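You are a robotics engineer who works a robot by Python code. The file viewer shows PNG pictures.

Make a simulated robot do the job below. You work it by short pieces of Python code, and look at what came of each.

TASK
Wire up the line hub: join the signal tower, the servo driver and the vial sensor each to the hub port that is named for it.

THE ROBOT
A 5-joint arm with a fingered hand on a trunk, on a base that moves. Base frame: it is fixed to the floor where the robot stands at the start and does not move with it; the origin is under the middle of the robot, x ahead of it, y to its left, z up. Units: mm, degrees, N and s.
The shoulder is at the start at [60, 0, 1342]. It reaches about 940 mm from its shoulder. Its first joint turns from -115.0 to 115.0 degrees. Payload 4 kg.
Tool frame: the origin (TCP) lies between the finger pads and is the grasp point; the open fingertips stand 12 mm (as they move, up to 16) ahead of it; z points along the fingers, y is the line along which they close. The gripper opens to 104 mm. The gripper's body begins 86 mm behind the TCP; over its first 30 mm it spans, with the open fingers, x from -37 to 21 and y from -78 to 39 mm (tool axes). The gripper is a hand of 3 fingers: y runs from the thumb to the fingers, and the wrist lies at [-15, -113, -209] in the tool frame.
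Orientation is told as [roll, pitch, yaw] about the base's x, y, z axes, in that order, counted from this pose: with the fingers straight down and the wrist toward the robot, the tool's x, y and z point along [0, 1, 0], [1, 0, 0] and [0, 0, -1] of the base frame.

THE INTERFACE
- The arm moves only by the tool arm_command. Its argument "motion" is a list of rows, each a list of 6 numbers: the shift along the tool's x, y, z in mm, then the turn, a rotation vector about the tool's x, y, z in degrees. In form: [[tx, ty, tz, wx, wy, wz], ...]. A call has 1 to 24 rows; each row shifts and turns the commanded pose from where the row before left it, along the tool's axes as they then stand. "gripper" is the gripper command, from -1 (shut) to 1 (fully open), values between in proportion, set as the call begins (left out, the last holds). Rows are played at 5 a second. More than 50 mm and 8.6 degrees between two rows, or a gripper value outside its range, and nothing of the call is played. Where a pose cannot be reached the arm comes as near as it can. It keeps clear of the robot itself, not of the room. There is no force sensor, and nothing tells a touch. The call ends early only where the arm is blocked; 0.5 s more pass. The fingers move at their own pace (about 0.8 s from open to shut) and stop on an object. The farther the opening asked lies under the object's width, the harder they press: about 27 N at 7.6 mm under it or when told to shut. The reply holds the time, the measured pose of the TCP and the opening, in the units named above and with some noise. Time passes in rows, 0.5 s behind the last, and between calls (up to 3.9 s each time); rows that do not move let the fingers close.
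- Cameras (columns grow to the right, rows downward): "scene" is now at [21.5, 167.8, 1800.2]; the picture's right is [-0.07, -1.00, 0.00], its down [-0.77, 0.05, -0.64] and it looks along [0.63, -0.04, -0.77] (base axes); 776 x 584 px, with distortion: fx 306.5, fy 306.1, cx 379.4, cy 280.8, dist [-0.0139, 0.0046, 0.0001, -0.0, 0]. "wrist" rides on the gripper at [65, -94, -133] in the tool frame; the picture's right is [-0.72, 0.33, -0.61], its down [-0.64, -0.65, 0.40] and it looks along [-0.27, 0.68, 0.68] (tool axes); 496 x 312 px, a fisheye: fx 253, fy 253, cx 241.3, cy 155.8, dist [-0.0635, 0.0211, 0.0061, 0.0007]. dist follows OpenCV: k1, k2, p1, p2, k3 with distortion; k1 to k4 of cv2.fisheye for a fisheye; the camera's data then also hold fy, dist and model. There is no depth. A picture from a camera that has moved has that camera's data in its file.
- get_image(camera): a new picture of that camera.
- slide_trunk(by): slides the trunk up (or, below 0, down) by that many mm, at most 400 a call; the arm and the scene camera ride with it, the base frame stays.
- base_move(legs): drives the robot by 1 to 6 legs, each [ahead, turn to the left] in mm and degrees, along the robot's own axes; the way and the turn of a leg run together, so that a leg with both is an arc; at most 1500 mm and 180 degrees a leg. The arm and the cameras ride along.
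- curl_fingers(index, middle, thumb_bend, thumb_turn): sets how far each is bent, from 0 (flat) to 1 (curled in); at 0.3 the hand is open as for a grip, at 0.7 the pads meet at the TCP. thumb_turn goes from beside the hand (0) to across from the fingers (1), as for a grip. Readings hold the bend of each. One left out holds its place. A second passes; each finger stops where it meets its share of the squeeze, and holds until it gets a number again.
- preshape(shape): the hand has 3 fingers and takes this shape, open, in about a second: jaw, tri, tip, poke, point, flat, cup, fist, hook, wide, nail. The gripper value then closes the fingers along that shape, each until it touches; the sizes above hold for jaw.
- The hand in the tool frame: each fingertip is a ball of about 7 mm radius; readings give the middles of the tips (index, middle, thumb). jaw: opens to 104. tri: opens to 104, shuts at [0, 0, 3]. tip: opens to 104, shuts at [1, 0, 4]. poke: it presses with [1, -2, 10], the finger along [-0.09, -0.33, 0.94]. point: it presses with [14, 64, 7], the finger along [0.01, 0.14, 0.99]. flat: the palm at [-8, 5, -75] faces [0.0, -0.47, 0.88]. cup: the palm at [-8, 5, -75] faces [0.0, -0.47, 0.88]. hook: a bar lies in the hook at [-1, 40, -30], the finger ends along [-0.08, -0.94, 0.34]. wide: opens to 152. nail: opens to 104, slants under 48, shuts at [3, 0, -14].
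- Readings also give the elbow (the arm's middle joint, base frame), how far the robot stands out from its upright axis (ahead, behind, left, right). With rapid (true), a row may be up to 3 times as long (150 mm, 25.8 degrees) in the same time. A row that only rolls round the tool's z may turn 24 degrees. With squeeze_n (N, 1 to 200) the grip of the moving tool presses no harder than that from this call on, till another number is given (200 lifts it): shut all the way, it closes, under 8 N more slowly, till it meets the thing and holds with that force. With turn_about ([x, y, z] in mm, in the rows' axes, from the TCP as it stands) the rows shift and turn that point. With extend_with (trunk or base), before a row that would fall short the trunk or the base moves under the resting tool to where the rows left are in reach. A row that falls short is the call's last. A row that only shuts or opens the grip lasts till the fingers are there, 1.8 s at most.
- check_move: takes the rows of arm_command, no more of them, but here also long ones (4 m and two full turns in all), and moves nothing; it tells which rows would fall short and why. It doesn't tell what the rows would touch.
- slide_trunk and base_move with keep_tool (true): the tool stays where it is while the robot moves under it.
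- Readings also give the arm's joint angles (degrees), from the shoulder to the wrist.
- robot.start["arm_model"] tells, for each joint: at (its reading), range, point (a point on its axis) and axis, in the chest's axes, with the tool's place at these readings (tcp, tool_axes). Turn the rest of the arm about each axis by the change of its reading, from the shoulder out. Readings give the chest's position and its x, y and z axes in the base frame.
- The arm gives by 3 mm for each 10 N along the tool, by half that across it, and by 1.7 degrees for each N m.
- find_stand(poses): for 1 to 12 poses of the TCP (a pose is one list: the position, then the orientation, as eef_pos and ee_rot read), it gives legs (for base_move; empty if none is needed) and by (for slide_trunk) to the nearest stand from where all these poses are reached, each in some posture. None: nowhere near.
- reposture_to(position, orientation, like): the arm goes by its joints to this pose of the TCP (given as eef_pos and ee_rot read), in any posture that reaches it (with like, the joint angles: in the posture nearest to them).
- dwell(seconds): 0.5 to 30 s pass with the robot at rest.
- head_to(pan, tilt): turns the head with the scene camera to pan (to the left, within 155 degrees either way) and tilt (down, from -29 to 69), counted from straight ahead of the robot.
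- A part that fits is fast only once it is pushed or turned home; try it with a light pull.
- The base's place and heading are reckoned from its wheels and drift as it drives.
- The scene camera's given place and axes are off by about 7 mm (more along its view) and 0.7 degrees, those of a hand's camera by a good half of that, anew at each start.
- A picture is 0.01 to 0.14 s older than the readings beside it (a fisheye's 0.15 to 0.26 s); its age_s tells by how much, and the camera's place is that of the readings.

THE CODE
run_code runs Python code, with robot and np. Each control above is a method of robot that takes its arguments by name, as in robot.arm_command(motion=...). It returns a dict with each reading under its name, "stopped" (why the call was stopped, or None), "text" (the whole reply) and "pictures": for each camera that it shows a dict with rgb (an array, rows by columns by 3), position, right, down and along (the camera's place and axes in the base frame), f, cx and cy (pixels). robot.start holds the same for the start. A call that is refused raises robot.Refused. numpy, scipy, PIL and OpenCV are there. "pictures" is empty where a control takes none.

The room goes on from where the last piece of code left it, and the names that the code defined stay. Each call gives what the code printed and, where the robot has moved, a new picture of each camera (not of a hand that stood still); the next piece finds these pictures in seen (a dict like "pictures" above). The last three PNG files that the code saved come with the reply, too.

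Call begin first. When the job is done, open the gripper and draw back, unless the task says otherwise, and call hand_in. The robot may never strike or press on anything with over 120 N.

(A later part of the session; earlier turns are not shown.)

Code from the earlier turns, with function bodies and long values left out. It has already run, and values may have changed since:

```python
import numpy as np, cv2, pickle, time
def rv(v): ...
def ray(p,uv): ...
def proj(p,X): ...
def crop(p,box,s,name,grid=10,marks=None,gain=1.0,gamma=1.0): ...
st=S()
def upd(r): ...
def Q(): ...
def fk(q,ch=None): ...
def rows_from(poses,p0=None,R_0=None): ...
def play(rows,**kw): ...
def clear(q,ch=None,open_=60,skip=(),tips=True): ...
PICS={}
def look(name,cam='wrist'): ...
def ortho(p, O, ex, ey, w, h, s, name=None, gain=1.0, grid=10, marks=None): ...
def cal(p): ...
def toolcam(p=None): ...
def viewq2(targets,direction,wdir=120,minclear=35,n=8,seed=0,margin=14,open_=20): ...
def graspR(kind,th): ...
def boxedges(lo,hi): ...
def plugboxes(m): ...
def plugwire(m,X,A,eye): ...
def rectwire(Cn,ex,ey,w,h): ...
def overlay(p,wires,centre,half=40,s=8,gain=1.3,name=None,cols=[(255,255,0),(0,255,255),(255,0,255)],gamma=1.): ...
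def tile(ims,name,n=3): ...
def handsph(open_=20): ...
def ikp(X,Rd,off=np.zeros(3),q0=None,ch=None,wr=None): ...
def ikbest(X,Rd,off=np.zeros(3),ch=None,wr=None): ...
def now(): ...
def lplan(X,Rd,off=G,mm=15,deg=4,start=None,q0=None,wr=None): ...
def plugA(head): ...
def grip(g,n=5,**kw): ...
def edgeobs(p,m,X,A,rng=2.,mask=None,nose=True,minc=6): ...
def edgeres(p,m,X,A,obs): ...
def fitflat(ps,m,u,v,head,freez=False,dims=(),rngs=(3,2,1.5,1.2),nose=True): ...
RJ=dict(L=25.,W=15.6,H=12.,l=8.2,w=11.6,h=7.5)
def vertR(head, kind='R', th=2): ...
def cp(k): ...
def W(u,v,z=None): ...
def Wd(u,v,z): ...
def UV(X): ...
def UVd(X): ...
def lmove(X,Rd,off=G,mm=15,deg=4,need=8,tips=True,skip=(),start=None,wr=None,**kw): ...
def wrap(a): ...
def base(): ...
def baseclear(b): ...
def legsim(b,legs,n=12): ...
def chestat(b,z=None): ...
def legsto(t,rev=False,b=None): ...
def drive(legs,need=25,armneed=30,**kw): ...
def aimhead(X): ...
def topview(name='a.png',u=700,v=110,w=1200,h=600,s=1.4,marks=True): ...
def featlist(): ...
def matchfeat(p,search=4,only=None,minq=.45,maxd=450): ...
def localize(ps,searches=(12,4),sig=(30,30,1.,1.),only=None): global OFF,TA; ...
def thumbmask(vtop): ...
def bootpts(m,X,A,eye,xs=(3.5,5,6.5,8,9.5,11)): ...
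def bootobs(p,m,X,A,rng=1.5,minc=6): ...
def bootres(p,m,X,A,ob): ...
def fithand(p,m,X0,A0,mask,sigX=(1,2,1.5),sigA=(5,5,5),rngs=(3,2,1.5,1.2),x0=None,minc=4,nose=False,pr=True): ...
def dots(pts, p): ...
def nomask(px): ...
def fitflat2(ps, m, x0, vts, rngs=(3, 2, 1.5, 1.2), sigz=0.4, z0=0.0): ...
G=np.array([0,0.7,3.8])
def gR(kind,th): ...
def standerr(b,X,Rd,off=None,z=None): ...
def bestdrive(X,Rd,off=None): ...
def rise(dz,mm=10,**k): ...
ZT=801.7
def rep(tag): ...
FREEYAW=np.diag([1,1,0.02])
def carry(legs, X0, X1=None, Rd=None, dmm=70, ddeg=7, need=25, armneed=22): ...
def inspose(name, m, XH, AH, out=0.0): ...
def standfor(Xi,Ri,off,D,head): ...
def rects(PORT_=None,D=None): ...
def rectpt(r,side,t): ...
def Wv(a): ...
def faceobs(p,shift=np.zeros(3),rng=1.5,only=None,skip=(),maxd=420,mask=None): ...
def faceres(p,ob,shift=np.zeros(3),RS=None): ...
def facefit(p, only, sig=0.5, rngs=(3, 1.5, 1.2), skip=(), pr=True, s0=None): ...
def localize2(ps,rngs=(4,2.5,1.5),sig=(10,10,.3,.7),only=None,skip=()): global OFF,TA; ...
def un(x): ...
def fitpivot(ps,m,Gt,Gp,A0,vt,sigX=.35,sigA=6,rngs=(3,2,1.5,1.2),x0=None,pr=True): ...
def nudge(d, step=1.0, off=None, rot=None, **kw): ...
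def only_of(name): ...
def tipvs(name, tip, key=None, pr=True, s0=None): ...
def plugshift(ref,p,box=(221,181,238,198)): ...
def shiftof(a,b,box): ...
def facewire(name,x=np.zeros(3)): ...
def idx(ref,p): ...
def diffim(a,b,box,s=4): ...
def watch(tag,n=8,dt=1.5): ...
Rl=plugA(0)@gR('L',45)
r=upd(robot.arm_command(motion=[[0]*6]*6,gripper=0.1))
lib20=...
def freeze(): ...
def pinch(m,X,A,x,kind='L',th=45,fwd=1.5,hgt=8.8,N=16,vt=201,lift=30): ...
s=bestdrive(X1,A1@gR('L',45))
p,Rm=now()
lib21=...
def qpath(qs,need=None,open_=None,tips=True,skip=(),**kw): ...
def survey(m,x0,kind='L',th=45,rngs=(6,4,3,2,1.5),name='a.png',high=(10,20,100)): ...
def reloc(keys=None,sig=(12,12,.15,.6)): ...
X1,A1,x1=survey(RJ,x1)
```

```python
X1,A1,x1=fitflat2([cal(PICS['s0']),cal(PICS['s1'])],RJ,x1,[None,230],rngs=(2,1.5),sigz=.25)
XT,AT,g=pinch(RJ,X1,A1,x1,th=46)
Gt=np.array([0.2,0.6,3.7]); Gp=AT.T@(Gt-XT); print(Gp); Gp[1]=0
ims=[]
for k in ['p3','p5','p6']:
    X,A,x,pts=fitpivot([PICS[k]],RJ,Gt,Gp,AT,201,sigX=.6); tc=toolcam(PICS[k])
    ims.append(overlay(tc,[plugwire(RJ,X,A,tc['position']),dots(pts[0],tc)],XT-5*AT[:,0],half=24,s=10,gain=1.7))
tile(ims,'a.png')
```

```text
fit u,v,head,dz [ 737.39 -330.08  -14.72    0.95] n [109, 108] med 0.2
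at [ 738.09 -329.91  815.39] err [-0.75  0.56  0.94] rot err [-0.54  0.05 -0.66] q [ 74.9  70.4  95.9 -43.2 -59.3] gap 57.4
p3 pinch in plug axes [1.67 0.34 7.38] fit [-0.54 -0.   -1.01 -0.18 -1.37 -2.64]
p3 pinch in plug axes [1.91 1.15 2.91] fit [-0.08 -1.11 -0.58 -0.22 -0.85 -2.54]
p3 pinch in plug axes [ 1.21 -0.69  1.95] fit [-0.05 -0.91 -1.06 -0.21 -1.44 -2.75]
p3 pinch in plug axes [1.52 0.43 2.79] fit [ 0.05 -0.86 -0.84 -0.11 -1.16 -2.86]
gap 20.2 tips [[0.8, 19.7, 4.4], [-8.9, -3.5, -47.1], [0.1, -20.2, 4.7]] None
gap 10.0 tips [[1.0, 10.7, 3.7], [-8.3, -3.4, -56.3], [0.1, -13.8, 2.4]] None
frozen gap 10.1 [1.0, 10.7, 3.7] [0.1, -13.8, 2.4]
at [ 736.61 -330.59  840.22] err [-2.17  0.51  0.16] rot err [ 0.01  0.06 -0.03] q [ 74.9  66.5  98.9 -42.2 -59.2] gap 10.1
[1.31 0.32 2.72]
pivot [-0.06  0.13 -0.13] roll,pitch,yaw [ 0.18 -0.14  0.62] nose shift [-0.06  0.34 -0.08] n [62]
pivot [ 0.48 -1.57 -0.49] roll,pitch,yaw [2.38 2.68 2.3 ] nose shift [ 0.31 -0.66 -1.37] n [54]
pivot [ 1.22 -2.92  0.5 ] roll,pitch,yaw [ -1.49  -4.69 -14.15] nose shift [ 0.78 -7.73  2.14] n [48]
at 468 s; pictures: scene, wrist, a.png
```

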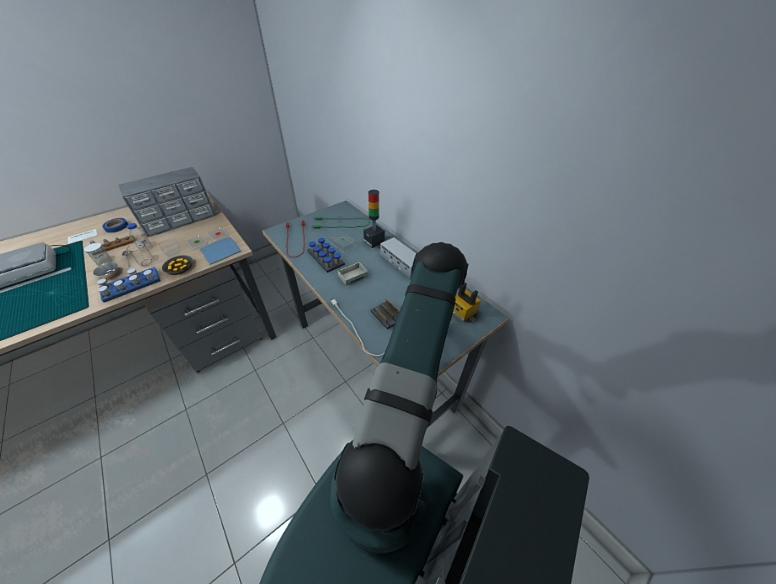

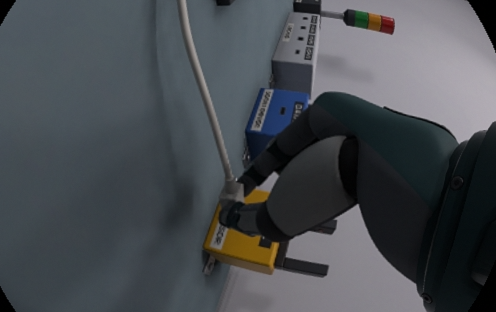

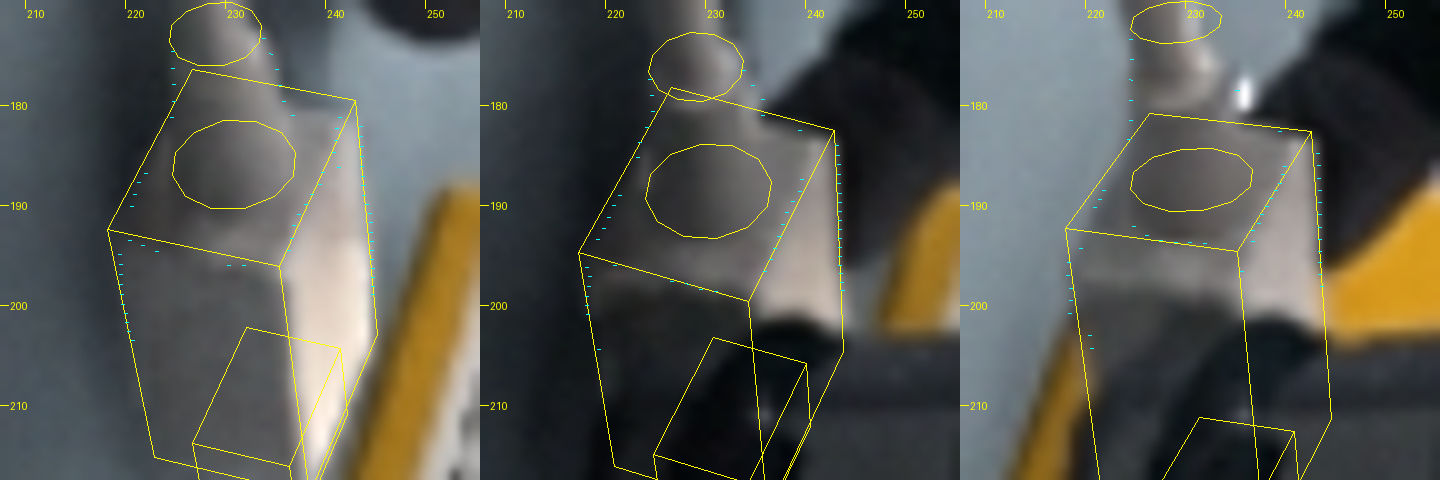

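```python
lib22 = r'''
_RC={}
def rayset(tc,box,ss):
    k=(box,ss)
    if k not in _RC:
        x0,y0,x1,y1=box; x,y=np.meshgrid(x0-.5+(np.arange((x1-x0)*ss)+.5)/ss,y0-.5+(np.arange((y1-y0)*ss)+.5)/ss)
        _RC[k]=(ray(toolcam(),np.c_[x.ravel(),y.ravel()]),x.shape)
    return _RC[k]
def sdfs(Pn,m):
    r=m.get('rr',.8); q=np.abs(Pn)-(np.array([m['L'],m['W'],m['H']])/2-r)
    b=np.linalg.norm(np.maximum(q,0),axis=1)+np.minimum(q.max(1),0)-r
    d=-m['L']/2-Pn[:,0]; rho=np.hypot(Pn[:,1],Pn[:,2]); rad=m.get('r0',4.15)+(m.get('r1',2.95)-m.get('r0',4.15))*np.clip(d,0,12)/12
    a=np.c_[rho-rad,np.abs(d-5.5)-6.5]; c=np.linalg.norm(np.maximum(a,0),axis=1)+np.minimum(a.max(1),0)
    a=np.c_[rho-m.get('rc',2.2),np.abs(d-15)-4]; e=np.linalg.norm(np.maximum(a,0),axis=1)+np.minimum(a.max(1),0)
    return b,np.minimum(c,e)
def renderplug(m,X,A,box,ss=3,psf=.55):
    D,sh=rayset(None,box,ss); o=A.T@(toolcam()['position']-X); D=D@A; t=np.full(len(D),np.linalg.norm(o)-34.); best=np.full(len(D),9.); tb=t.copy()
    act=np.arange(len(D))
    for i in range(45):
        d=np.minimum(*sdfs(o+D[act]*t[act,None],m)); k=d<best[act]; best[act[k]]=d[k]; tb[act[k]]=t[act[k]]
        t[act]+=np.maximum(d,.05); act=act[(d>.01)&(t[act]<np.linalg.norm(o)+20)]
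        if not len(act): break
    Pn=o+D*tb[:,None]; cov=np.clip(1-best/.2,0,1); b,c=sdfs(Pn,m); isb=b<c
    f=lambda Y:np.minimum(*sdfs(Y,m)); N=np.stack([f(Pn+.12*e)-f(Pn-.12*e) for e in np.eye(3)],1); N/=np.linalg.norm(N,axis=1)[:,None]+1e-9
    B=cov*isb; Cn=cov*~isb; x,y,z=(Pn/[12,8,6]).T; re=B*np.clip(-N[:,0],0,1)**2; si=B*np.clip(-N[:,1],0,1)**2; to=B*np.clip(N[:,2],0,1)**2; ot=B-re-si-to
    F=[re,re*y,re*z,re*np.exp(-np.clip(np.hypot(Pn[:,1],Pn[:,2])-4,0,9)/1.5),si,si*x,si*z,to,to*x,to*y,ot*(N[:,2]>-.1),ot*(N[:,2]<=-.1),B*4*np.clip(-N[:,0],0,1)*np.clip(N[:,2],0,1),Cn,Cn*N[:,2],Cn*N[:,1],Cn*N[:,0]**2,Cn*np.clip(N[:,2],0,1)**3,Cn*(x+1.5),cov]
    F=np.stack(F,1).reshape(*sh,-1).astype(np.float32); F=cv2.GaussianBlur(F,(0,0),psf*ss)
    return F.reshape(sh[0]//ss,ss,sh[1]//ss,ss,-1).mean((1,3))
def bgfill(img,known):
    out=np.zeros_like(img); w=np.zeros(img.shape[:2])
    for sg,k in [(.8,1.),(1.6,.05),(3.5,.002)]:
        out+=k*cv2.GaussianBlur(img*known[...,None],(0,0),sg); w+=k*cv2.GaussianBlur(known.astype(np.float32),(0,0),sg)
    return out/np.maximum(w,1e-9)[...,None]
def fitrender(ps,m,Gt,Gp,A0,vts,sigX=.5,sigA=6,x0=None,box=(206,164,254,226),iters=3,name=None,pr=True):
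    un=lambda x:(Gt+A0@x[:3]-(A0@rv(x[3:]))@Gp,A0@rv(x[3:])); x=np.zeros(6) if x0 is None else np.array(x0,float); sg=np.r_[np.ones(3)*sigX,np.ones(3)*sigA]
    yy,xx=np.mgrid[box[1]:box[3],box[0]:box[2]]; I=[p['rgb'][box[1]:box[3],box[0]:box[2]].astype(np.float32) for p in ps]
    for it in range(iters):
        X,A=un(x); cov=renderplug(m,X,A,box)[...,-1]; ins=(cov>.3).astype(np.uint8); dist=cv2.distanceTransform(1-ins,cv2.DIST_L2,5)
        vb=proj(toolcam(),X+A@[-m['L']/2-14,0,0])[0][1]; mg=[2.9,2.1,1.9][min(it,2)]
        M=[(dist<mg+.5)&(thumbmask(vt)(np.c_[xx.ravel(),yy.ravel()]).reshape(xx.shape)>2.5)&(yy>vb) for vt in vts]; BG=[bgfill(i,dist>mg) for i in I]
        def parts(x):
            F=renderplug(m,*un(x),box); out=[]
            for i,k,bg in zip(I,M,BG):
                f=F[k]; y=i[k]-(1-f[:,-1:])*bg[k]; f=f[:,:-1]; w=np.ones(len(f))
                for j in range(2):
                    c=np.linalg.solve((f*w[:,None]).T@f+1e-3*np.eye(f.shape[1]),(f*w[:,None]).T@y); r=y-f@c; w=1/np.sqrt(1+(r**2).mean(1)/25)
                out.append((r,c,F))
            return out
        def f(x): return np.r_[np.concatenate([o[0].ravel() for o in parts(x)])/5,x/sg*7*np.sqrt(len(ps))]
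        def jac(x):
            h=np.r_[.2,.2,.2,.8,.8,.8]; return np.stack([(f(x+h*e)-f(x-h*e))/(2*h@e) for e in np.eye(6)],1)
        for j in range(4):
            r=f(x); w=1/np.sqrt(1+r**2); w[-6:]=1; J=jac(x); Hs=(J*w[:,None]).T@J; dx=-np.linalg.solve(Hs,(J*w[:,None]).T@r); x=x+dx*1.3
            if np.abs(dx/[.05,.05,.05,.15,.15,.15]).max()<1: break
    X,A=un(x); tip=np.array([m['L']/2+m['l'],0,0]); pa=parts(x)
    if pr: print('pivot',x[:3],'roll,pitch,yaw',x[3:],'nose shift',A0.T@(X+A@tip-Gt)-(tip-Gp),'rms',[round(float(np.sqrt((o[0]**2).mean())),1) for o in pa])
    vis=[]
    for (r,c,F),i,k,bg in zip(pa,I,M,BG):
        syn=i.copy(); syn[k]=i[k]-r; df=np.full_like(i,60); df[k]=75+r*2.5
        vis.append(cv2.resize(np.clip(np.hstack([i,syn,df])*1.7,0,255).astype(np.uint8)[:46],None,fx=5,fy=5,interpolation=cv2.INTER_CUBIC))
    return X,A,x,vis
'''
open('lib22.py','w').write(lib22); exec(lib22)
t0=time.time(); V=[]
for k,vt in [('p3',230),('p3',202),('p5',202),('p6',202)]:
    X,A,x,vis=fitrender([PICS[k]],RJ,Gt,Gp,AT,[vt],sigX=.7,x0=None if k=='p3' else [0,-1.3,0,0,0,2]); V+=vis
print(time.time()-t0); tile(V,'a.png',n=2)
```

```text
pivot [-0.02 -0.26  0.21] roll,pitch,yaw [0.16 0.74 2.41] nose shift [-0.07  0.56 -0.04] rms [4.1]
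pivot [ 0.01 -0.01  0.09] roll,pitch,yaw [0.66 0.85 3.06] nose shift [-0.06  1.05 -0.2 ] rms [3.9]
pivot [ 0.68 -0.64 -0.32] roll,pitch,yaw [-0.4   2.99  4.97] nose shift [ 0.44  1.02 -1.34] rms [4.4]
pivot [ 0.71 -0.87 -0.17] roll,pitch,yaw [-0.14  1.82  4.08] nose shift [ 0.56  0.5  -0.78] rms [6.3]
85.87743639945984
at 468 s; pictures: a.png
```

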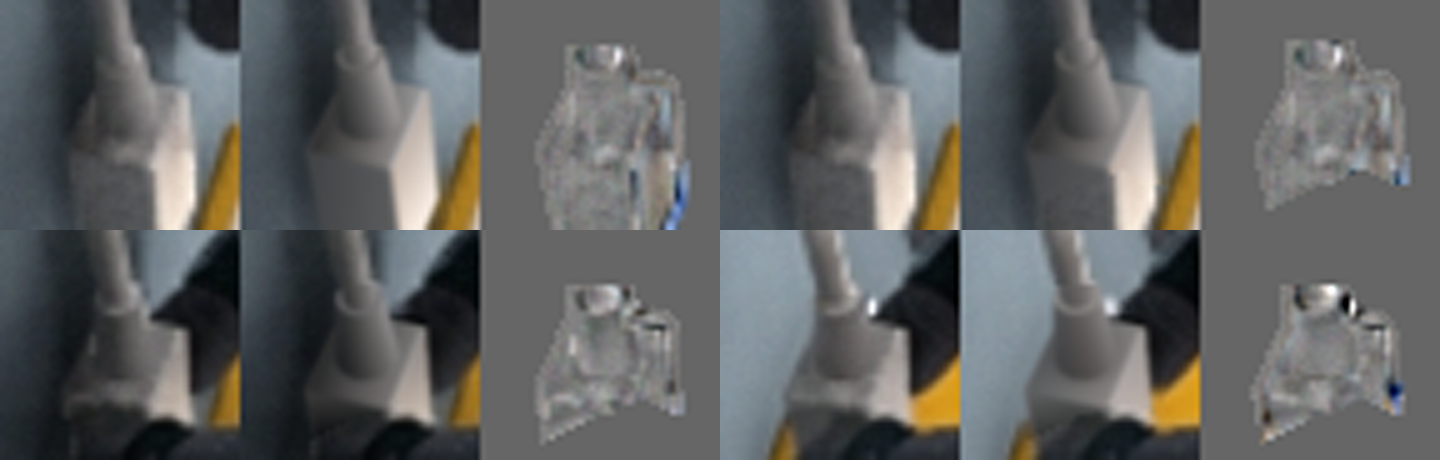

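```python
XH,AH,xh=X,A,x
def Rins(AH): return plugA(0)@AH.T
Xi,Ri,tip=inspose('sensor',RJ,XH,AH,-3); s=bestdrive(Xi,Ri,tip); print(s)
rise(25)
carry([[float(s[0]),0]],W(715,-335,ZT+65),armneed=18)
lmove(W(700,-380,ZT+25),Ri,off=G,wr=FREEYAW,tips=False); look('j4')
lmove(W(670,-360,ZT+30),Ri,off=G,wr=FREEYAW,tips=False); look('j5')
print(plugshift(PICS['p6'],PICS['j4']),plugshift(PICS['j4'],PICS['j5']))
XH,AH,xh,vis=fitrender([PICS['j4'],PICS['j5']],RJ,Gt,Gp,AT,[202,202],sigX=.7,x0=xh); tile(vis,'a.png',n=2)
Xi,Ri,tip=inspose('sensor',RJ,XH,AH,0)
lmove(W(750,-300,ZT+60),Ri,off=tip); look('i1')
lmove(W(770,-315,ZT+45),Ri,off=tip); look('i2')
reloc(['i1','i2','j5'],sig=(6,6,.15,.4))
Xi,Ri,tip=inspose('sensor',RJ,XH,AH,-3); print(bestdrive(Xi,Ri,tip),ikp(Xi,Ri,tip))
```

```text
[-202.53  569.28]
at [ 736.1  -330.98  866.16] err [-0.71 -0.43  1.08] rot err [-0.05  0.01  0.05] q [ 74.9  62.4 101.7 -40.9 -59.2] gap 10.1
base clear 75 pieces 3
last q [ 60.75  64.98  93.38 -35.16 -59.23]
base [ 269.92 -903.53  107.3 ] wanted [ 267.28 -902.24  107.5 ] pinch [ 726.46 -377.47  866.64] gap 10.1
at [ 699.73 -378.89  828.99] err [-0.27  1.11  2.29] rot err [-0.18  0.07  2.4 ] q [ 59.2  69.1  95.3 -41.8 -59.7] gap 10.1
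at [ 670.23 -361.54  831.84] err [ 0.23 -1.54  0.14] rot err [ 0.25 -0.17  5.32] q [ 56.2  68.4  97.2 -43.4 -59.6] gap 10.1
(array([-0.31,  0.5 ]), array([ 0.09, -0.2 ])) (array([0.04, 0.12]), array([0.06, 0.04]))
pivot [ 0.49 -0.96 -0.41] roll,pitch,yaw [0.32 1.91 5.23] nose shift [ 0.31  0.82 -1.05] rms [4.6, 4.9]
at [ 751.27 -299.82  861.59] err [ 1.27  0.18 -0.11] rot err [1.98 1.92 4.14] q [ 57.1  70.2  79.7 -27.3 -56.8] gap 10.0
at [ 769.25 -315.47  846.64] err [-0.75 -0.47 -0.06] rot err [0.99 1.86 2.72] q [ 58.9  72.4  77.5 -26.6 -57.7] gap 10.0
localize du,dv,dz,dyaw [ 2.13  2.06 -0.02  0.23] feat [['hSERVO.port', 'sensor.port'], ['hSERVO.port', 'hSERVO.lab'], ['sensor.port']] res px 0.22 TA 11.42 OFF [-3.19  2.76 -0.06]
localize2 du,dv,dz,dyaw [-1.41 -0.53  0.05 -0.05] sd [0.53 0.3  0.14 0.11] n [140, 114, 76] med [0.11, 0.1, 0.1] TA 11.37 OFF [-4.24  2.73 -0.01]
[ 18.52 561.95] (array([ 61.58,  76.76,  68.92, -22.92, -59.42]), np.float64(0.00015277174926493797), array([0.31, 0.47, 0.82]))
at 484 s; pictures: scene, wrist, a.png
```

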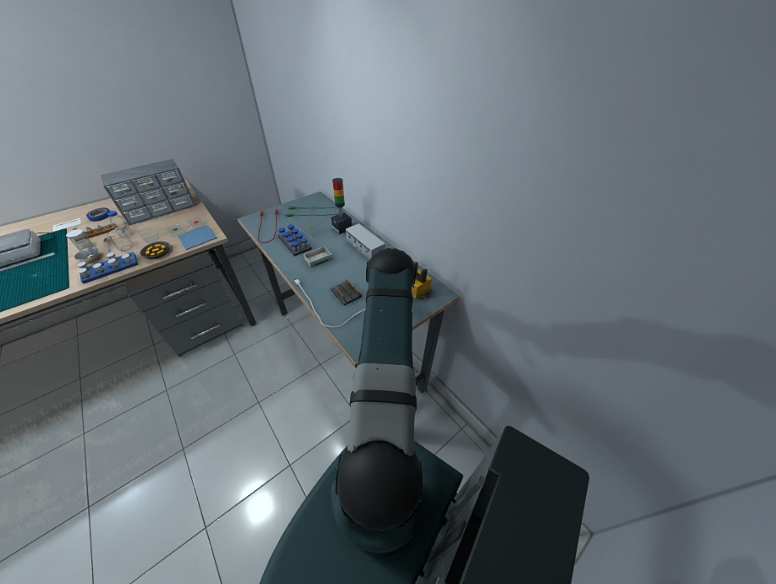

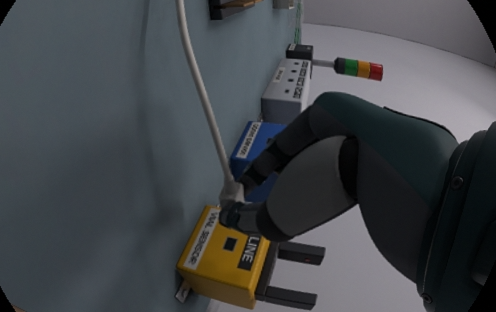

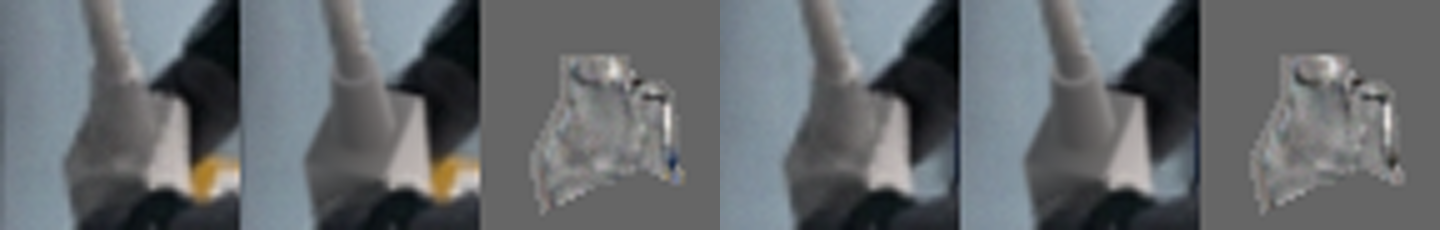

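```python
lib23 = r'''
def align(name,tip,depth,lat=(0,0),tol=.35,n=7):
    for i in range(n):
        e,p=tipvs(name,tip,'al',pr=False); d=np.array([depth,lat[0],lat[1]])-e
        if np.abs(d[1:]).max()<tol and abs(d[0])<1.: break
        nudge(d*(.8 if np.linalg.norm(d)<1.5 else 1),1.5,tip)
    else: e,p=tipvs(name,tip,'al',pr=False)
    print('aligned in',i,e); return e,p
def advance(name,tip,steps,ref,lim=1.6,lat=(0,0)):
    e=None
    for d in steps:
        c=np.zeros(2) if e is None else np.clip((np.array(lat)-e[1:])*.6,-.6,.6)
        nudge([d,c[0],c[1]],.75,tip); e,p=tipvs(name,tip,'adv',pr=False); a,b=plugshift(ref,p)
        print('tip',e,'plug',a,'thumb',b)
        if not np.linalg.norm(a)<lim or not np.linalg.norm(b)<lim: return e,False
    return e,True
'''
open('lib23.py','w').write(lib23); exec(lib23)
Xi,Ri,tip=inspose('sensor',RJ,XH,AH,0)
lmove(Xi+Wd(-12,0,0),Ri,off=tip,tips=False,mm=8)
e,ref=align('sensor',tip,-3); print(plugshift(PICS['j5'],ref))
e,ok=advance('sensor',tip,[1.5,1.5,1.5,1.5,1.5],ref)
tile([overlay(toolcam(p),[plugwire(RJ,XH,AH,toolcam()['position'])],G,half=40,s=6,gain=1.7) for p in [ref,PICS['adv']]],'a.png',n=3)
```

```text
at [ 797.73 -323.44  839.3 ] err [ 0.18 -0.34 -0.7 ] rot err [0.55 0.69 1.33] q [ 60.8  75.5  72.2 -24.9 -59. ] gap 10.0
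aligned in 2 [-3.23  0.11 -0.16]
(array([0.32, 0.16]), array([0.04, 0.12]))
tip [-2.8  -0.19 -0.25] plug [ 0.03 -0.09] thumb [ 0.05 -0.  ]
tip [-0.93  0.45 -0.47] plug [ 0.06 -0.01] thumb [0.12 0.08]
tip [0.52 0.68 0.3 ] plug [-0.33 -0.22] thumb [0.1  0.08]
tip [1.66 0.48 0.11] plug [-0.45 -0.04] thumb [0.14 0.13]
tip [4.11 0.4  0.17] plug [-0.51  0.09] thumb [0.28 0.28]
at 495 s; pictures: scene, wrist, a.png
```

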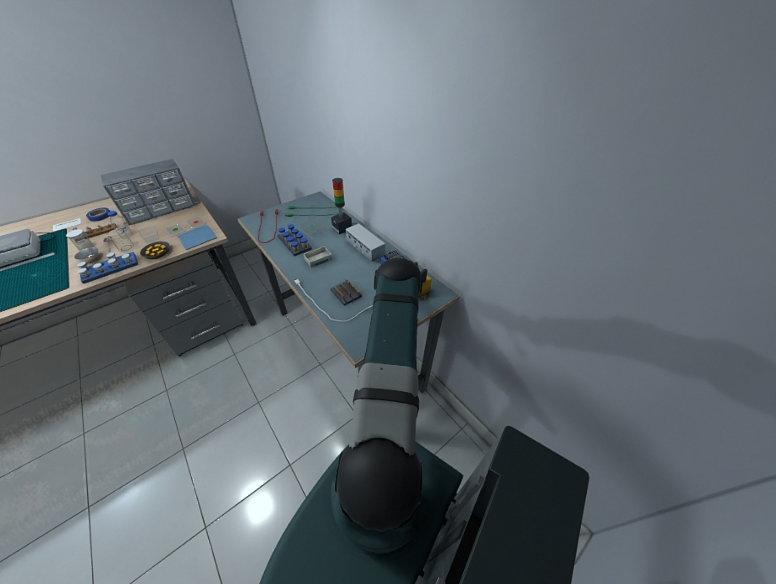

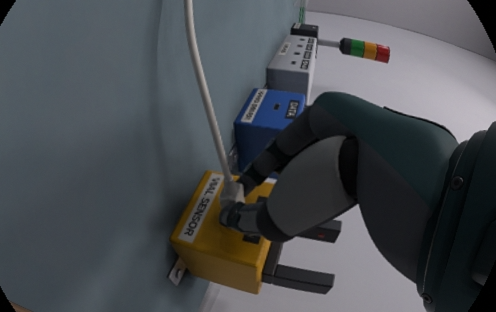

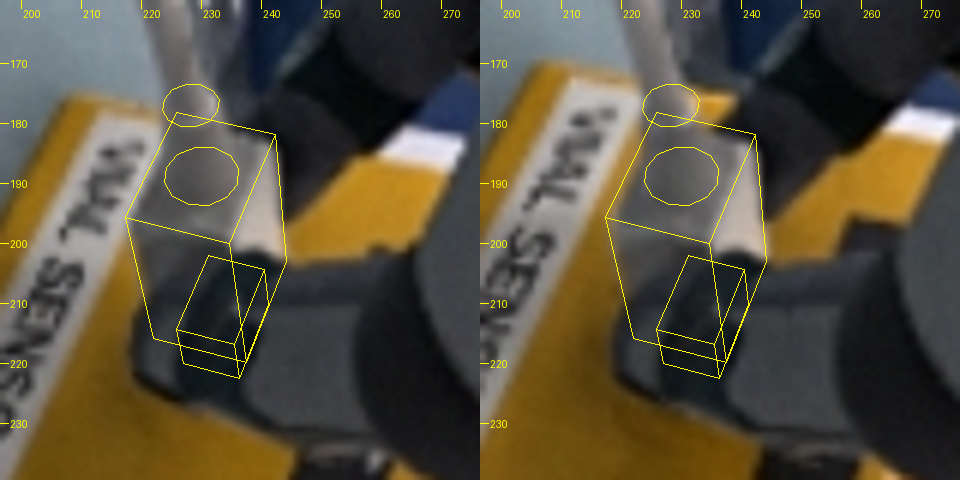

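```python
e,ok=advance('sensor',tip,[1.2]*7,ref,lim=2.5,lat=(0.3,0))
print(st.r['fingertips'],st.r['finger_gap'])
tile([overlay(toolcam(p),[plugwire(RJ,XH,AH,toolcam()['position'])],G,half=40,s=6,gain=1.7) for p in [ref,PICS['adv']]],'a.png',n=3)
```

```text
tip [ 4.82 -0.36  0.55] plug [-0.02  0.02] thumb [0.45 0.  ]
tip [ 5.75 -0.09  0.26] plug [-0.07 -0.12] thumb [ 0.45 -0.03]
tip [ 5.96 -0.14 -0.04] plug [ 0.16 -0.17] thumb [ 0.45 -0.03]
tip [ 6.12 -0.31  0.28] plug [-0.02 -0.51] thumb [ 0.3  -0.28]
tip [ 6.52 -0.11  0.21] plug [-0.04 -1.11] thumb [ 0.07 -0.54]
tip [ 6.69 -0.16  0.03] plug [-0.25 -1.32] thumb [-0.23 -0.79]
tip [ 6.73 -0.21  0.3 ] plug [-0.7  -1.36] thumb [-0.57 -0.73]
[[0.7, 10.9, 4.0], [-8.7, -7.4, -56.9], [0.6, -12.8, 3.0]] 9.6
at 503 s; pictures: scene, wrist, a.png
```

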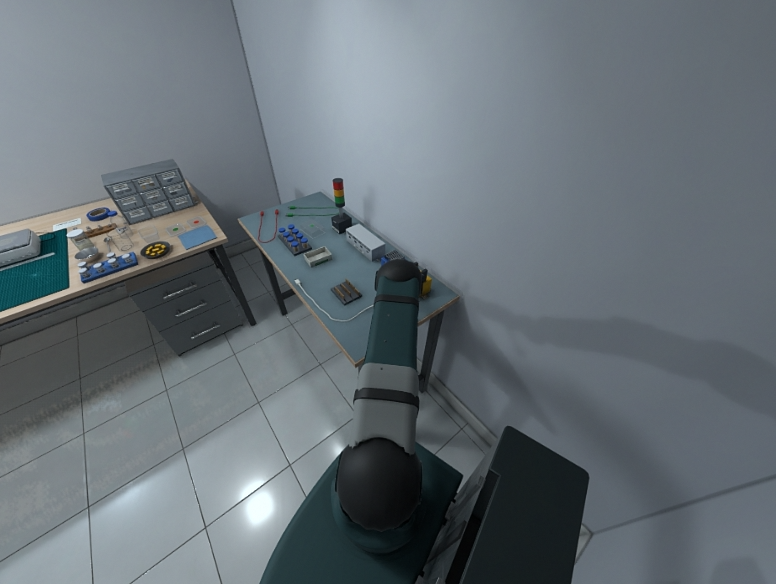

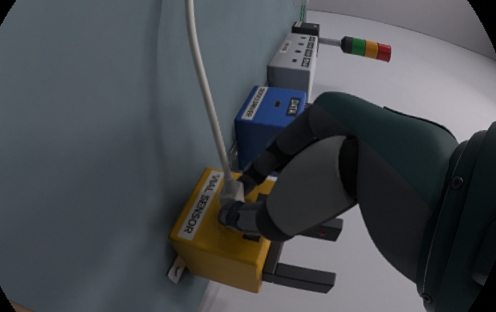

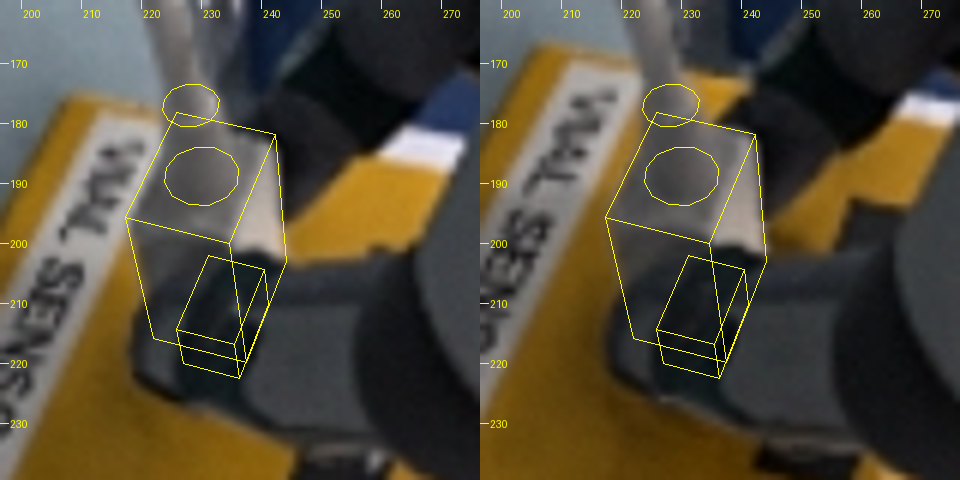

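```python
for d in [-3,-2,-1.2,-1.2,-1.2]:
    nudge([d,0,0],.75,tip); e,p=tipvs('sensor',tip,'adv',pr=False); print(d,'tip',e,plugshift(ref,p))
```

```text
-3 tip [ 6.38 -0.17 -0.19] (array([-0.46, -1.35]), array([-0.36, -0.76]))
-2 tip [ 6.24  0.09 -0.69] (array([-0.3 , -0.42]), array([-0.03, -0.52]))
-1.2 tip [ 5.88  0.05 -0.11] (array([-0.3 , -0.46]), array([ 0.09, -0.33]))
-1.2 tip [ 5.81  0.2  -0.21] (array([-0.29, -0.22]), array([ 0.07, -0.28]))
-1.2 tip [ 4.75  0.3  -0.41] (array([-0.41, -0.07]), array([ 0.16, -0.17]))
at 509 s; pictures: scene, wrist
```

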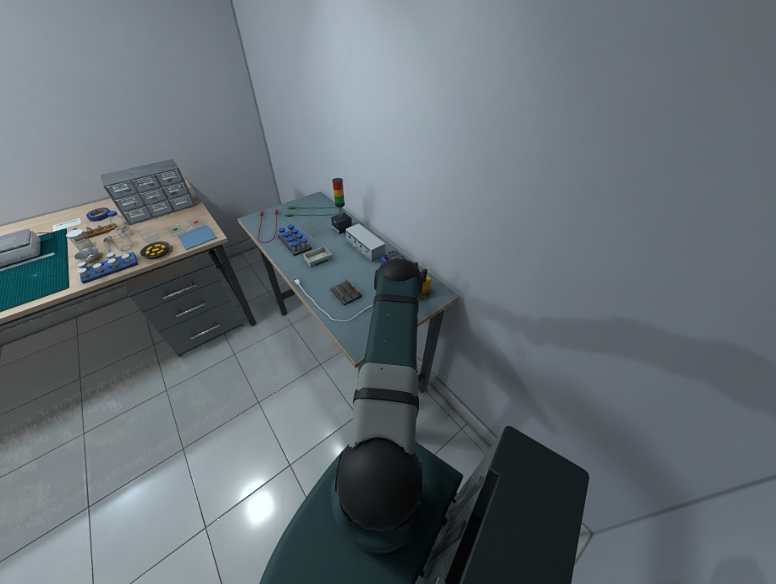

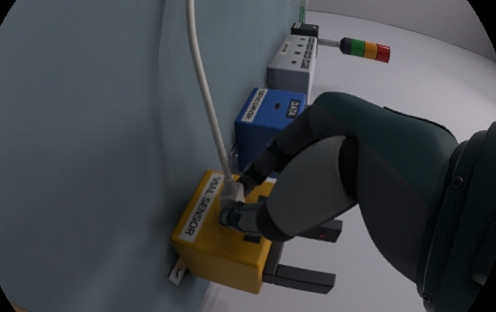

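```python
for d in [-1.2,-1.2]:
    nudge([d,0,0],.75,tip); e,p=tipvs('sensor',tip,'adv',pr=False); print(d,'tip',e,plugshift(ref,p))
```

```text
-1.2 tip [ 3.64  0.33 -0.76] (array([-0.33, -0.14]), array([ 0.22, -0.11]))
-1.2 tip [ 1.98  0.14 -0.8 ] (array([-0.18, -0.09]), array([ 0.24, -0.08]))
at 511 s; pictures: scene, wrist
```

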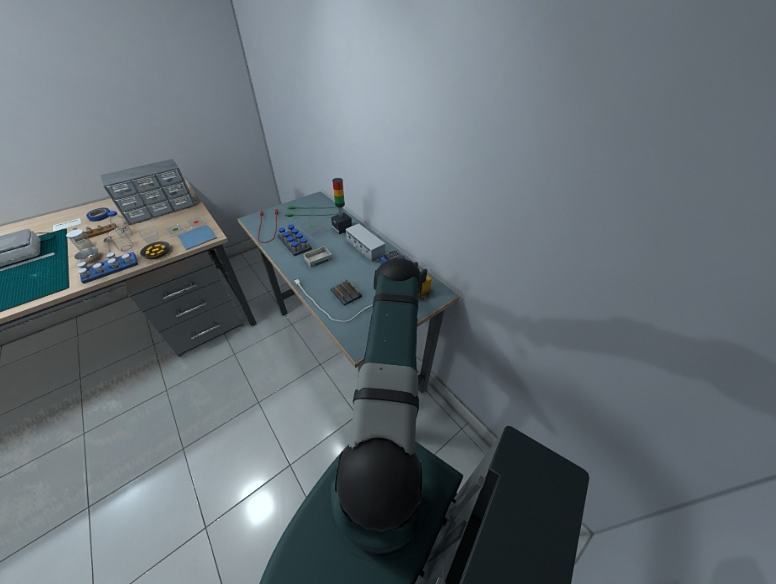

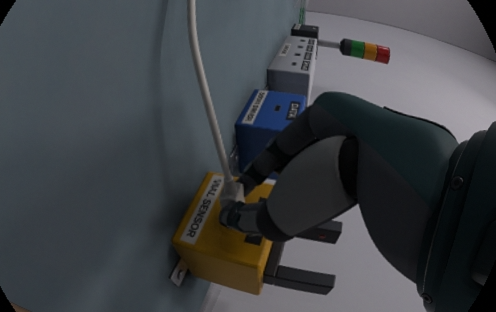

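```python
nudge([-8,0,0],1,tip); nudge([-40,0,0],6,tip)
ims=[crop(PICS['w1f'],(200,168,240,208),11,None,grid=10,gain=1.5),crop(PICS['e'],(150,112,190,152),11,None,grid=10,gain=1.5,gamma=.8),crop(PICS['w1a'],(166,196,206,236),11,None,grid=10,gain=1.5,gamma=.8),
     crop(PICS['r1'],(190,243,230,283),11,None,grid=10,gain=1.7,gamma=.8),crop(PICS['r1'],(170,187,210,227),11,None,grid=10,gain=1.7,gamma=.8),crop(PICS['r1'],(112,205,152,245),11,None,grid=10,gain=1.7,gamma=.8)]
tile(ims,'a.png')
```

```text
at 515 s; pictures: scene, wrist, a.png
```

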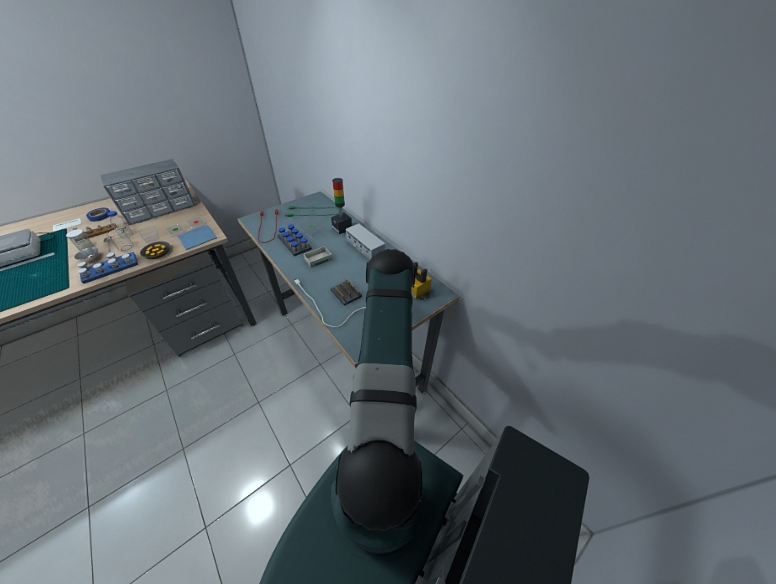

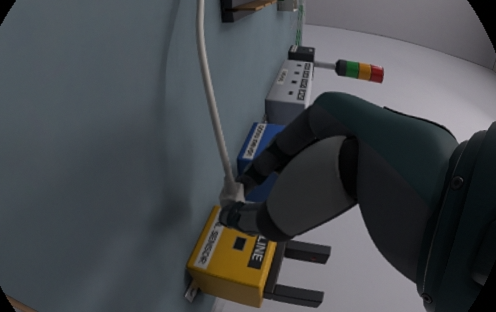

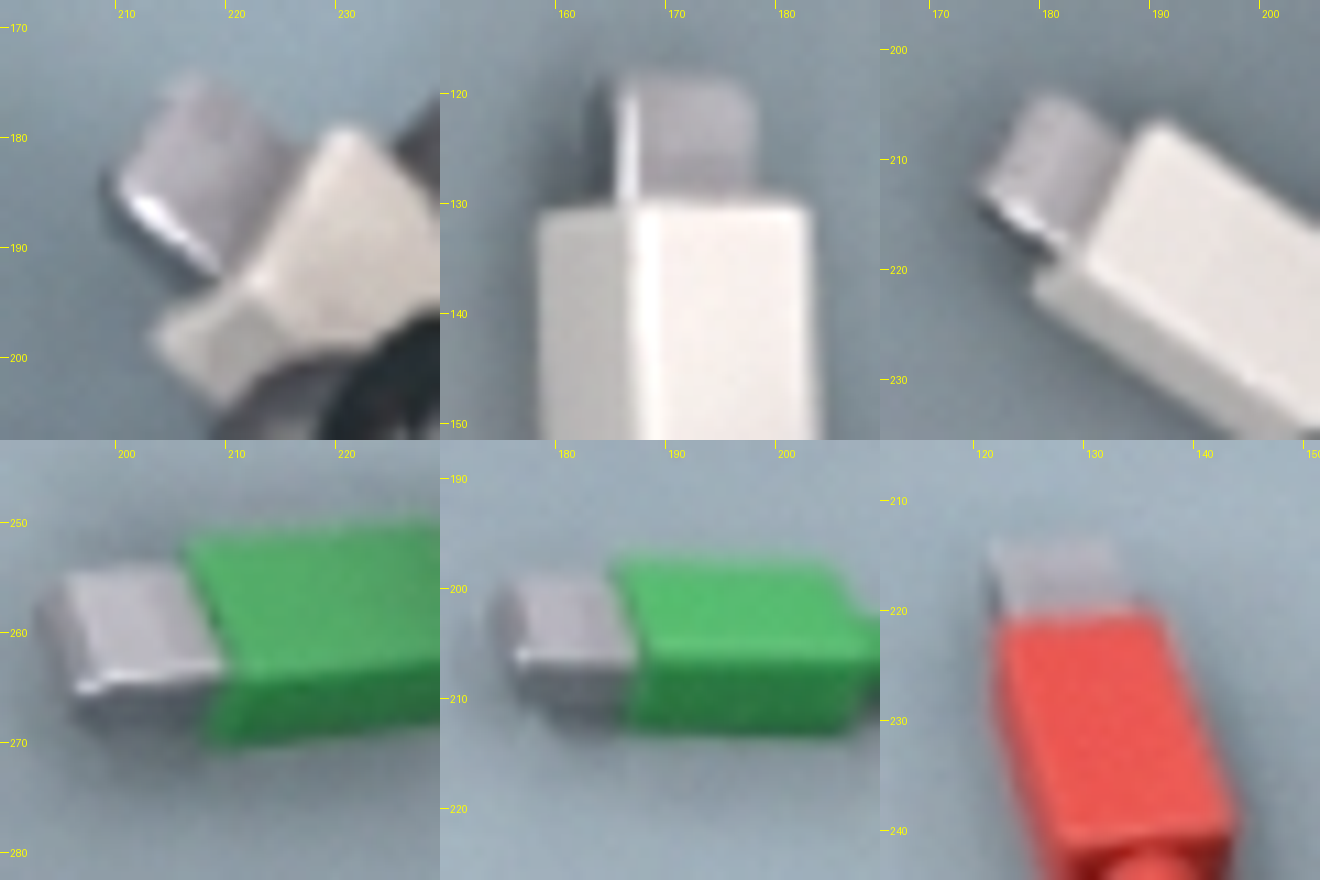

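```python
WH=dict(L=25.,W=15.6,H=12.,l=8.4,w=11.8,h=4.5)
Xi,Ri,tip=inspose('servo',WH,XH,AH,-3); s=bestdrive(Xi,Ri,tip); print(s)
rise(35)
carry([[float(s[0]),0]],W(735,-290,ZT+85),W(745,-215,ZT+85),armneed=18)
Xi,Ri,tip=inspose('servo',WH,XH,AH,0)
lmove(W(760,-150,ZT+70),Ri,off=tip); look('i1')
lmove(W(770,-172,ZT+45),Ri,off=tip); look('i2')
reloc(['i1','i2'],sig=(6,6,.15,.4))
Xi,Ri,tip=inspose('servo',WH,XH,AH,-3); print(bestdrive(Xi,Ri,tip),ikp(Xi,Ri,tip)); print(plugshift(PICS['j5'],PICS['i2']))
XH2,AH2,xh2,vis=fitrender([PICS['i1'],PICS['i2']],WH,Gt,Gp,AT,[202,202],sigX=.7,x0=xh,iters=2); tile(vis,'a.png',n=2)
```

```text
[139.72 610.67]
at [ 744.65 -322.69  877.69] err [-0.34 -0.03 -0.53] rot err [ 0.02 -0.03 -0.02] q [ 58.9  67.7  82.7 -27.7 -58.1] gap 10.1
base clear 107 pieces 2
last q [ 61.29  67.51  80.87 -25.65 -58.1 ]
base [ 223.48 -774.01  107.03] wanted [ 226.61 -769.76  107.13] pinch [ 729.17 -211.9   888.41] gap 10.1
at [ 759.99 -151.08  872.47] err [-0.01 -1.08  0.77] rot err [1.5  1.26 2.67] q [ 58.8  74.6  66.4 -18.5 -57.8] gap 10.1
at [ 770.78 -171.59  845.35] err [ 0.78  0.41 -1.35] rot err [0.7  1.08 1.58] q [ 60.3  77.6  65.3 -19.9 -58.6] gap 10.1
localize du,dv,dz,dyaw [ 2.97 -0.13 -0.05  0.12] feat [['hSENSOR.port', 'hSENSOR.lab', 'hUPLINK.port', 'hTOWER.port', 'servo.port', 'servo.name'], ['hSENSOR.port', 'hSENSOR.lab', 'hUPLINK.port']] res px 0.15 TA 11.49 OFF [-1.5   1.44 -0.07]
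localize2 du,dv,dz,dyaw [-1.29 -0.34  0.06 -0.15] sd [0.59 0.35 0.15 0.1 ] n [245, 166] med [0.14, 0.14] TA 11.34 OFF [-2.44  3.12 -0.  ]
[  1.04 611.75] (array([ 62.65,  83.42,  53.27, -13.93, -60.07]), np.float64(4.653450535133969e-06), array([0.01, 0.01, 0.03]))
(array([0.22, 0.24]), array([0.3 , 0.06]))
pivot [ 0.65 -0.76 -0.27] roll,pitch,yaw [-0.65  1.19  6.21] nose shift [ 0.48  1.32 -0.69] rms [5.0, 5.7]
at 526 s; pictures: scene, wrist, a.png
```

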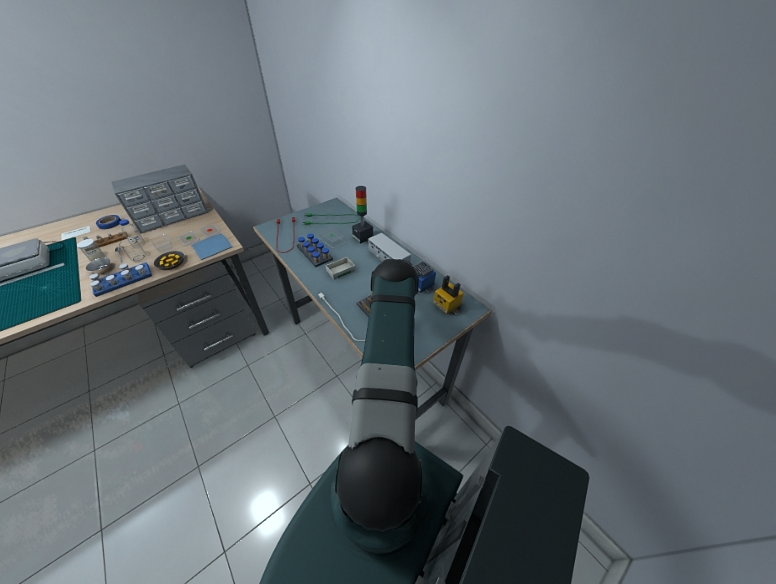

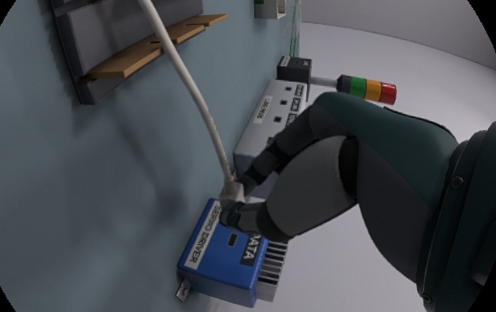

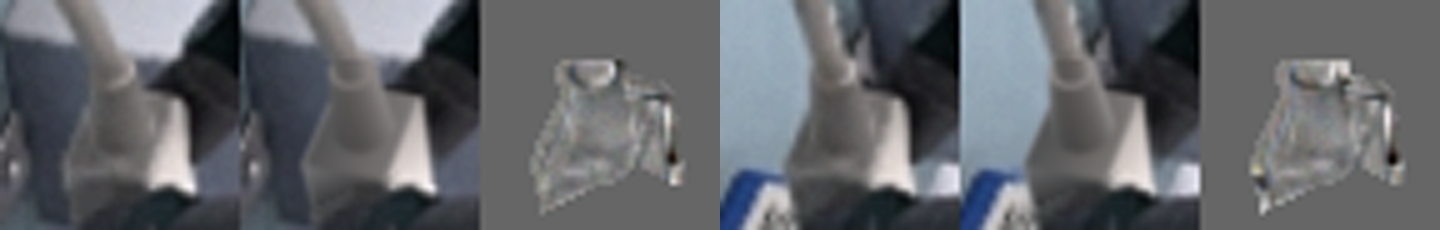

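```python
xh=(xh+xh2)/2; AH=AT@rv(xh[3:]); XH=Gt+AT@xh[:3]-AH@Gp
Xi,Ri,tip=inspose('servo',WH,XH,AH,0)
lmove(Xi+Wd(-12,0,0),Ri,off=tip,tips=False,mm=8)
e,ref=align('servo',tip,-2.5)
e,ok=advance('servo',tip,[1.2]*10,ref)
tile([overlay(toolcam(p),[plugwire(WH,XH,AH,toolcam()['position'])],G,half=40,s=6,gain=1.7) for p in [ref,PICS['adv']]],'a.png',n=3)
```

```text
at [ 798.02 -174.21  838.96] err [ 0.76 -0.54 -1.04] rot err [0.27 0.33 0.53] q [ 62.   81.6  57.6 -16.5 -58.9] gap 10.1
aligned in 4 [-2.42  0.02  0.14]
tip [-1.49  0.32  0.47] plug [-0.24 -0.75] thumb [-0.06 -0.12]
tip [-0.37  0.11  0.97] plug [-0.9  -1.41] thumb [-0.11 -0.21]
at 535 s; pictures: scene, wrist, a.png
```

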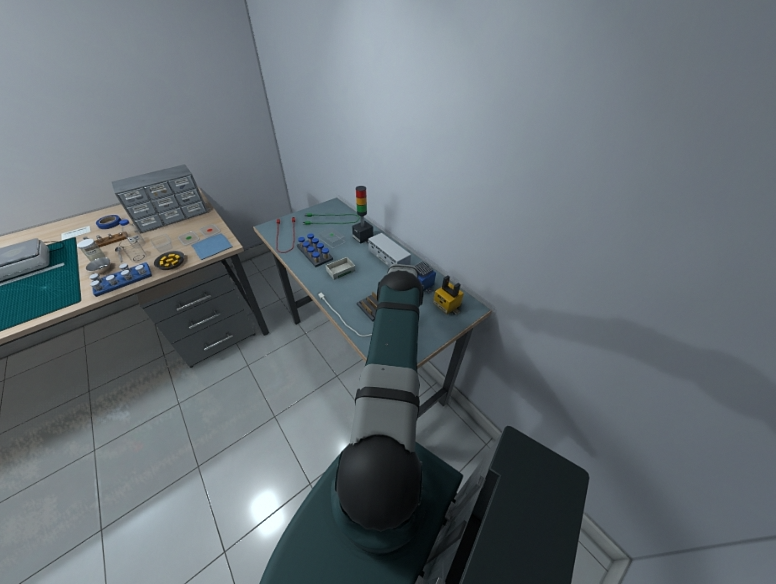

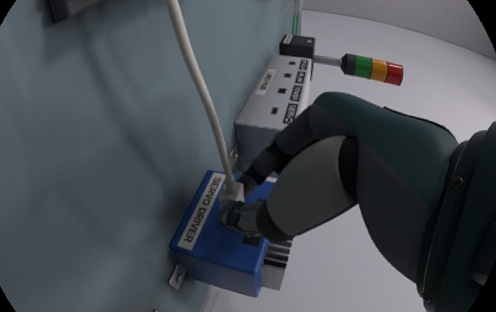

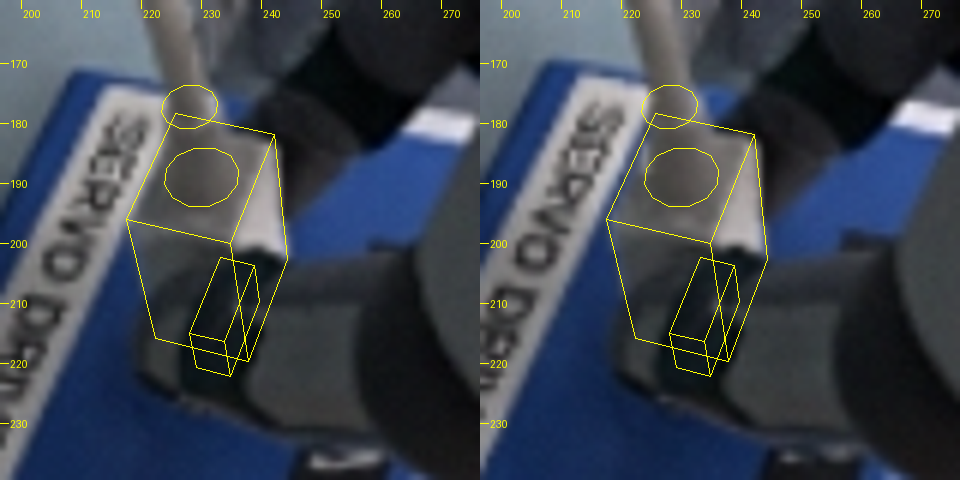

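```python
e,ok=advance('servo',tip,[1.0]*2,ref,lim=3.2,lat=(0,.6))
tile([overlay(toolcam(p),[plugwire(WH,XH,AH,toolcam()['position'])],G,half=40,s=6,gain=1.7) for p in [ref,PICS['adv']]],'a.png',n=3)
```

```text
tip [-0.28 -0.22  1.18] plug [-0.99 -2.3 ] thumb [-0.11 -0.26]
tip [0.3  0.02 0.97] plug [-0.87 -2.23] thumb [-0.23 -0.41]
at 537 s; pictures: scene, wrist, a.png
```

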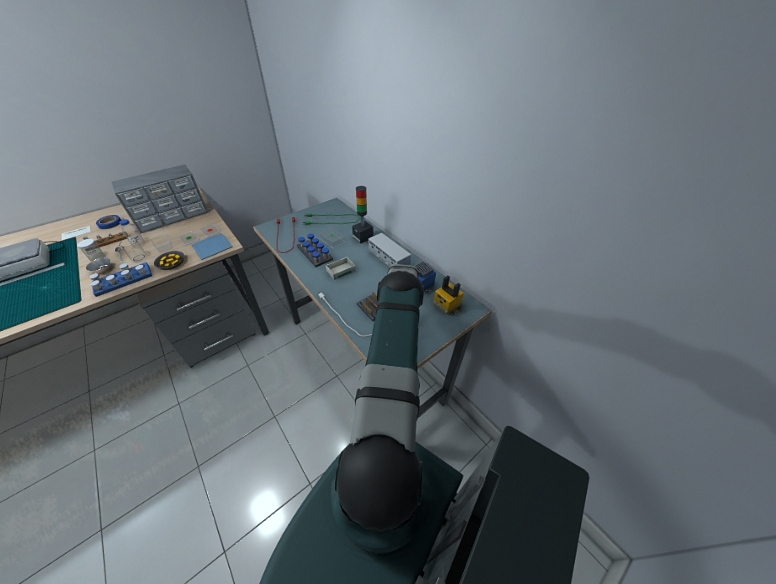

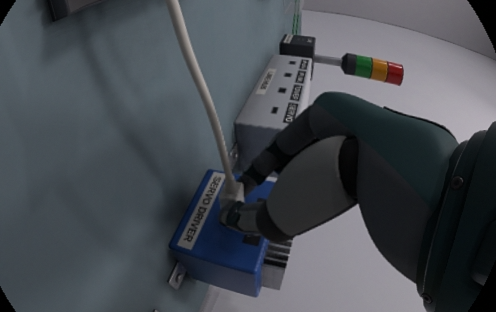

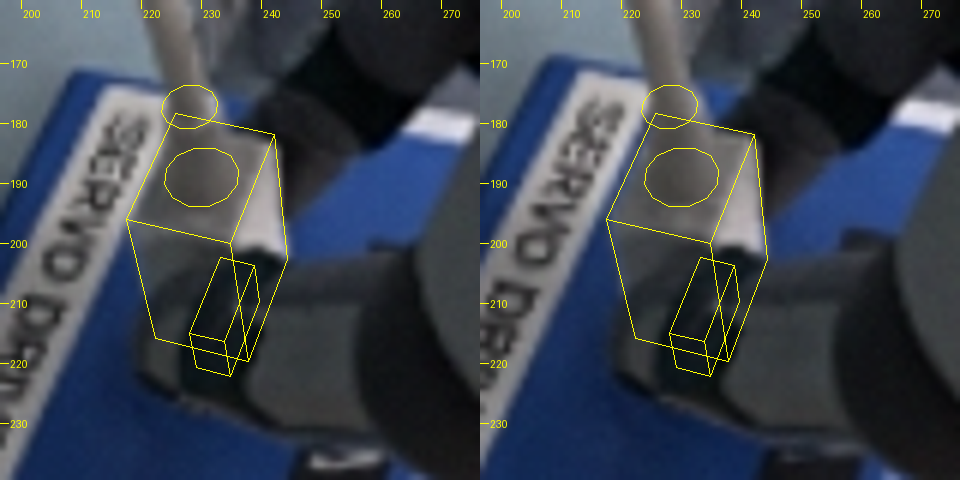

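```python
for d in [-2,-2,-2,-3]:
    nudge([d,0,0],.75,tip); e,p=tipvs('servo',tip,'adv',pr=False); print(d,'tip',e,plugshift(ref,p),shiftof(ref,p,(222,170,236,184)))
tile([diffim(ref,p,(205,160,265,235),8)],'a.png')
```

```text
-2 tip [-0.47 -0.13  0.23] (array([-0.65, -0.21]), array([-0.08, -0.15])) [-0.44 -1.08]
-2 tip [-1.91 -0.38 -0.5 ] (array([-0.28,  0.84]), array([0.25, 0.33])) [-0.67 -0.41]
-2 tip [-4.05  0.22 -0.13] (array([0.26, 0.44]), array([0.25, 0.28])) [0.11 1.07]
-3 tip [-6.18  0.21 -0.32] (array([0.3 , 0.41]), array([0.26, 0.28])) [0.2  1.93]
at 542 s; pictures: scene, wrist, a.png
```

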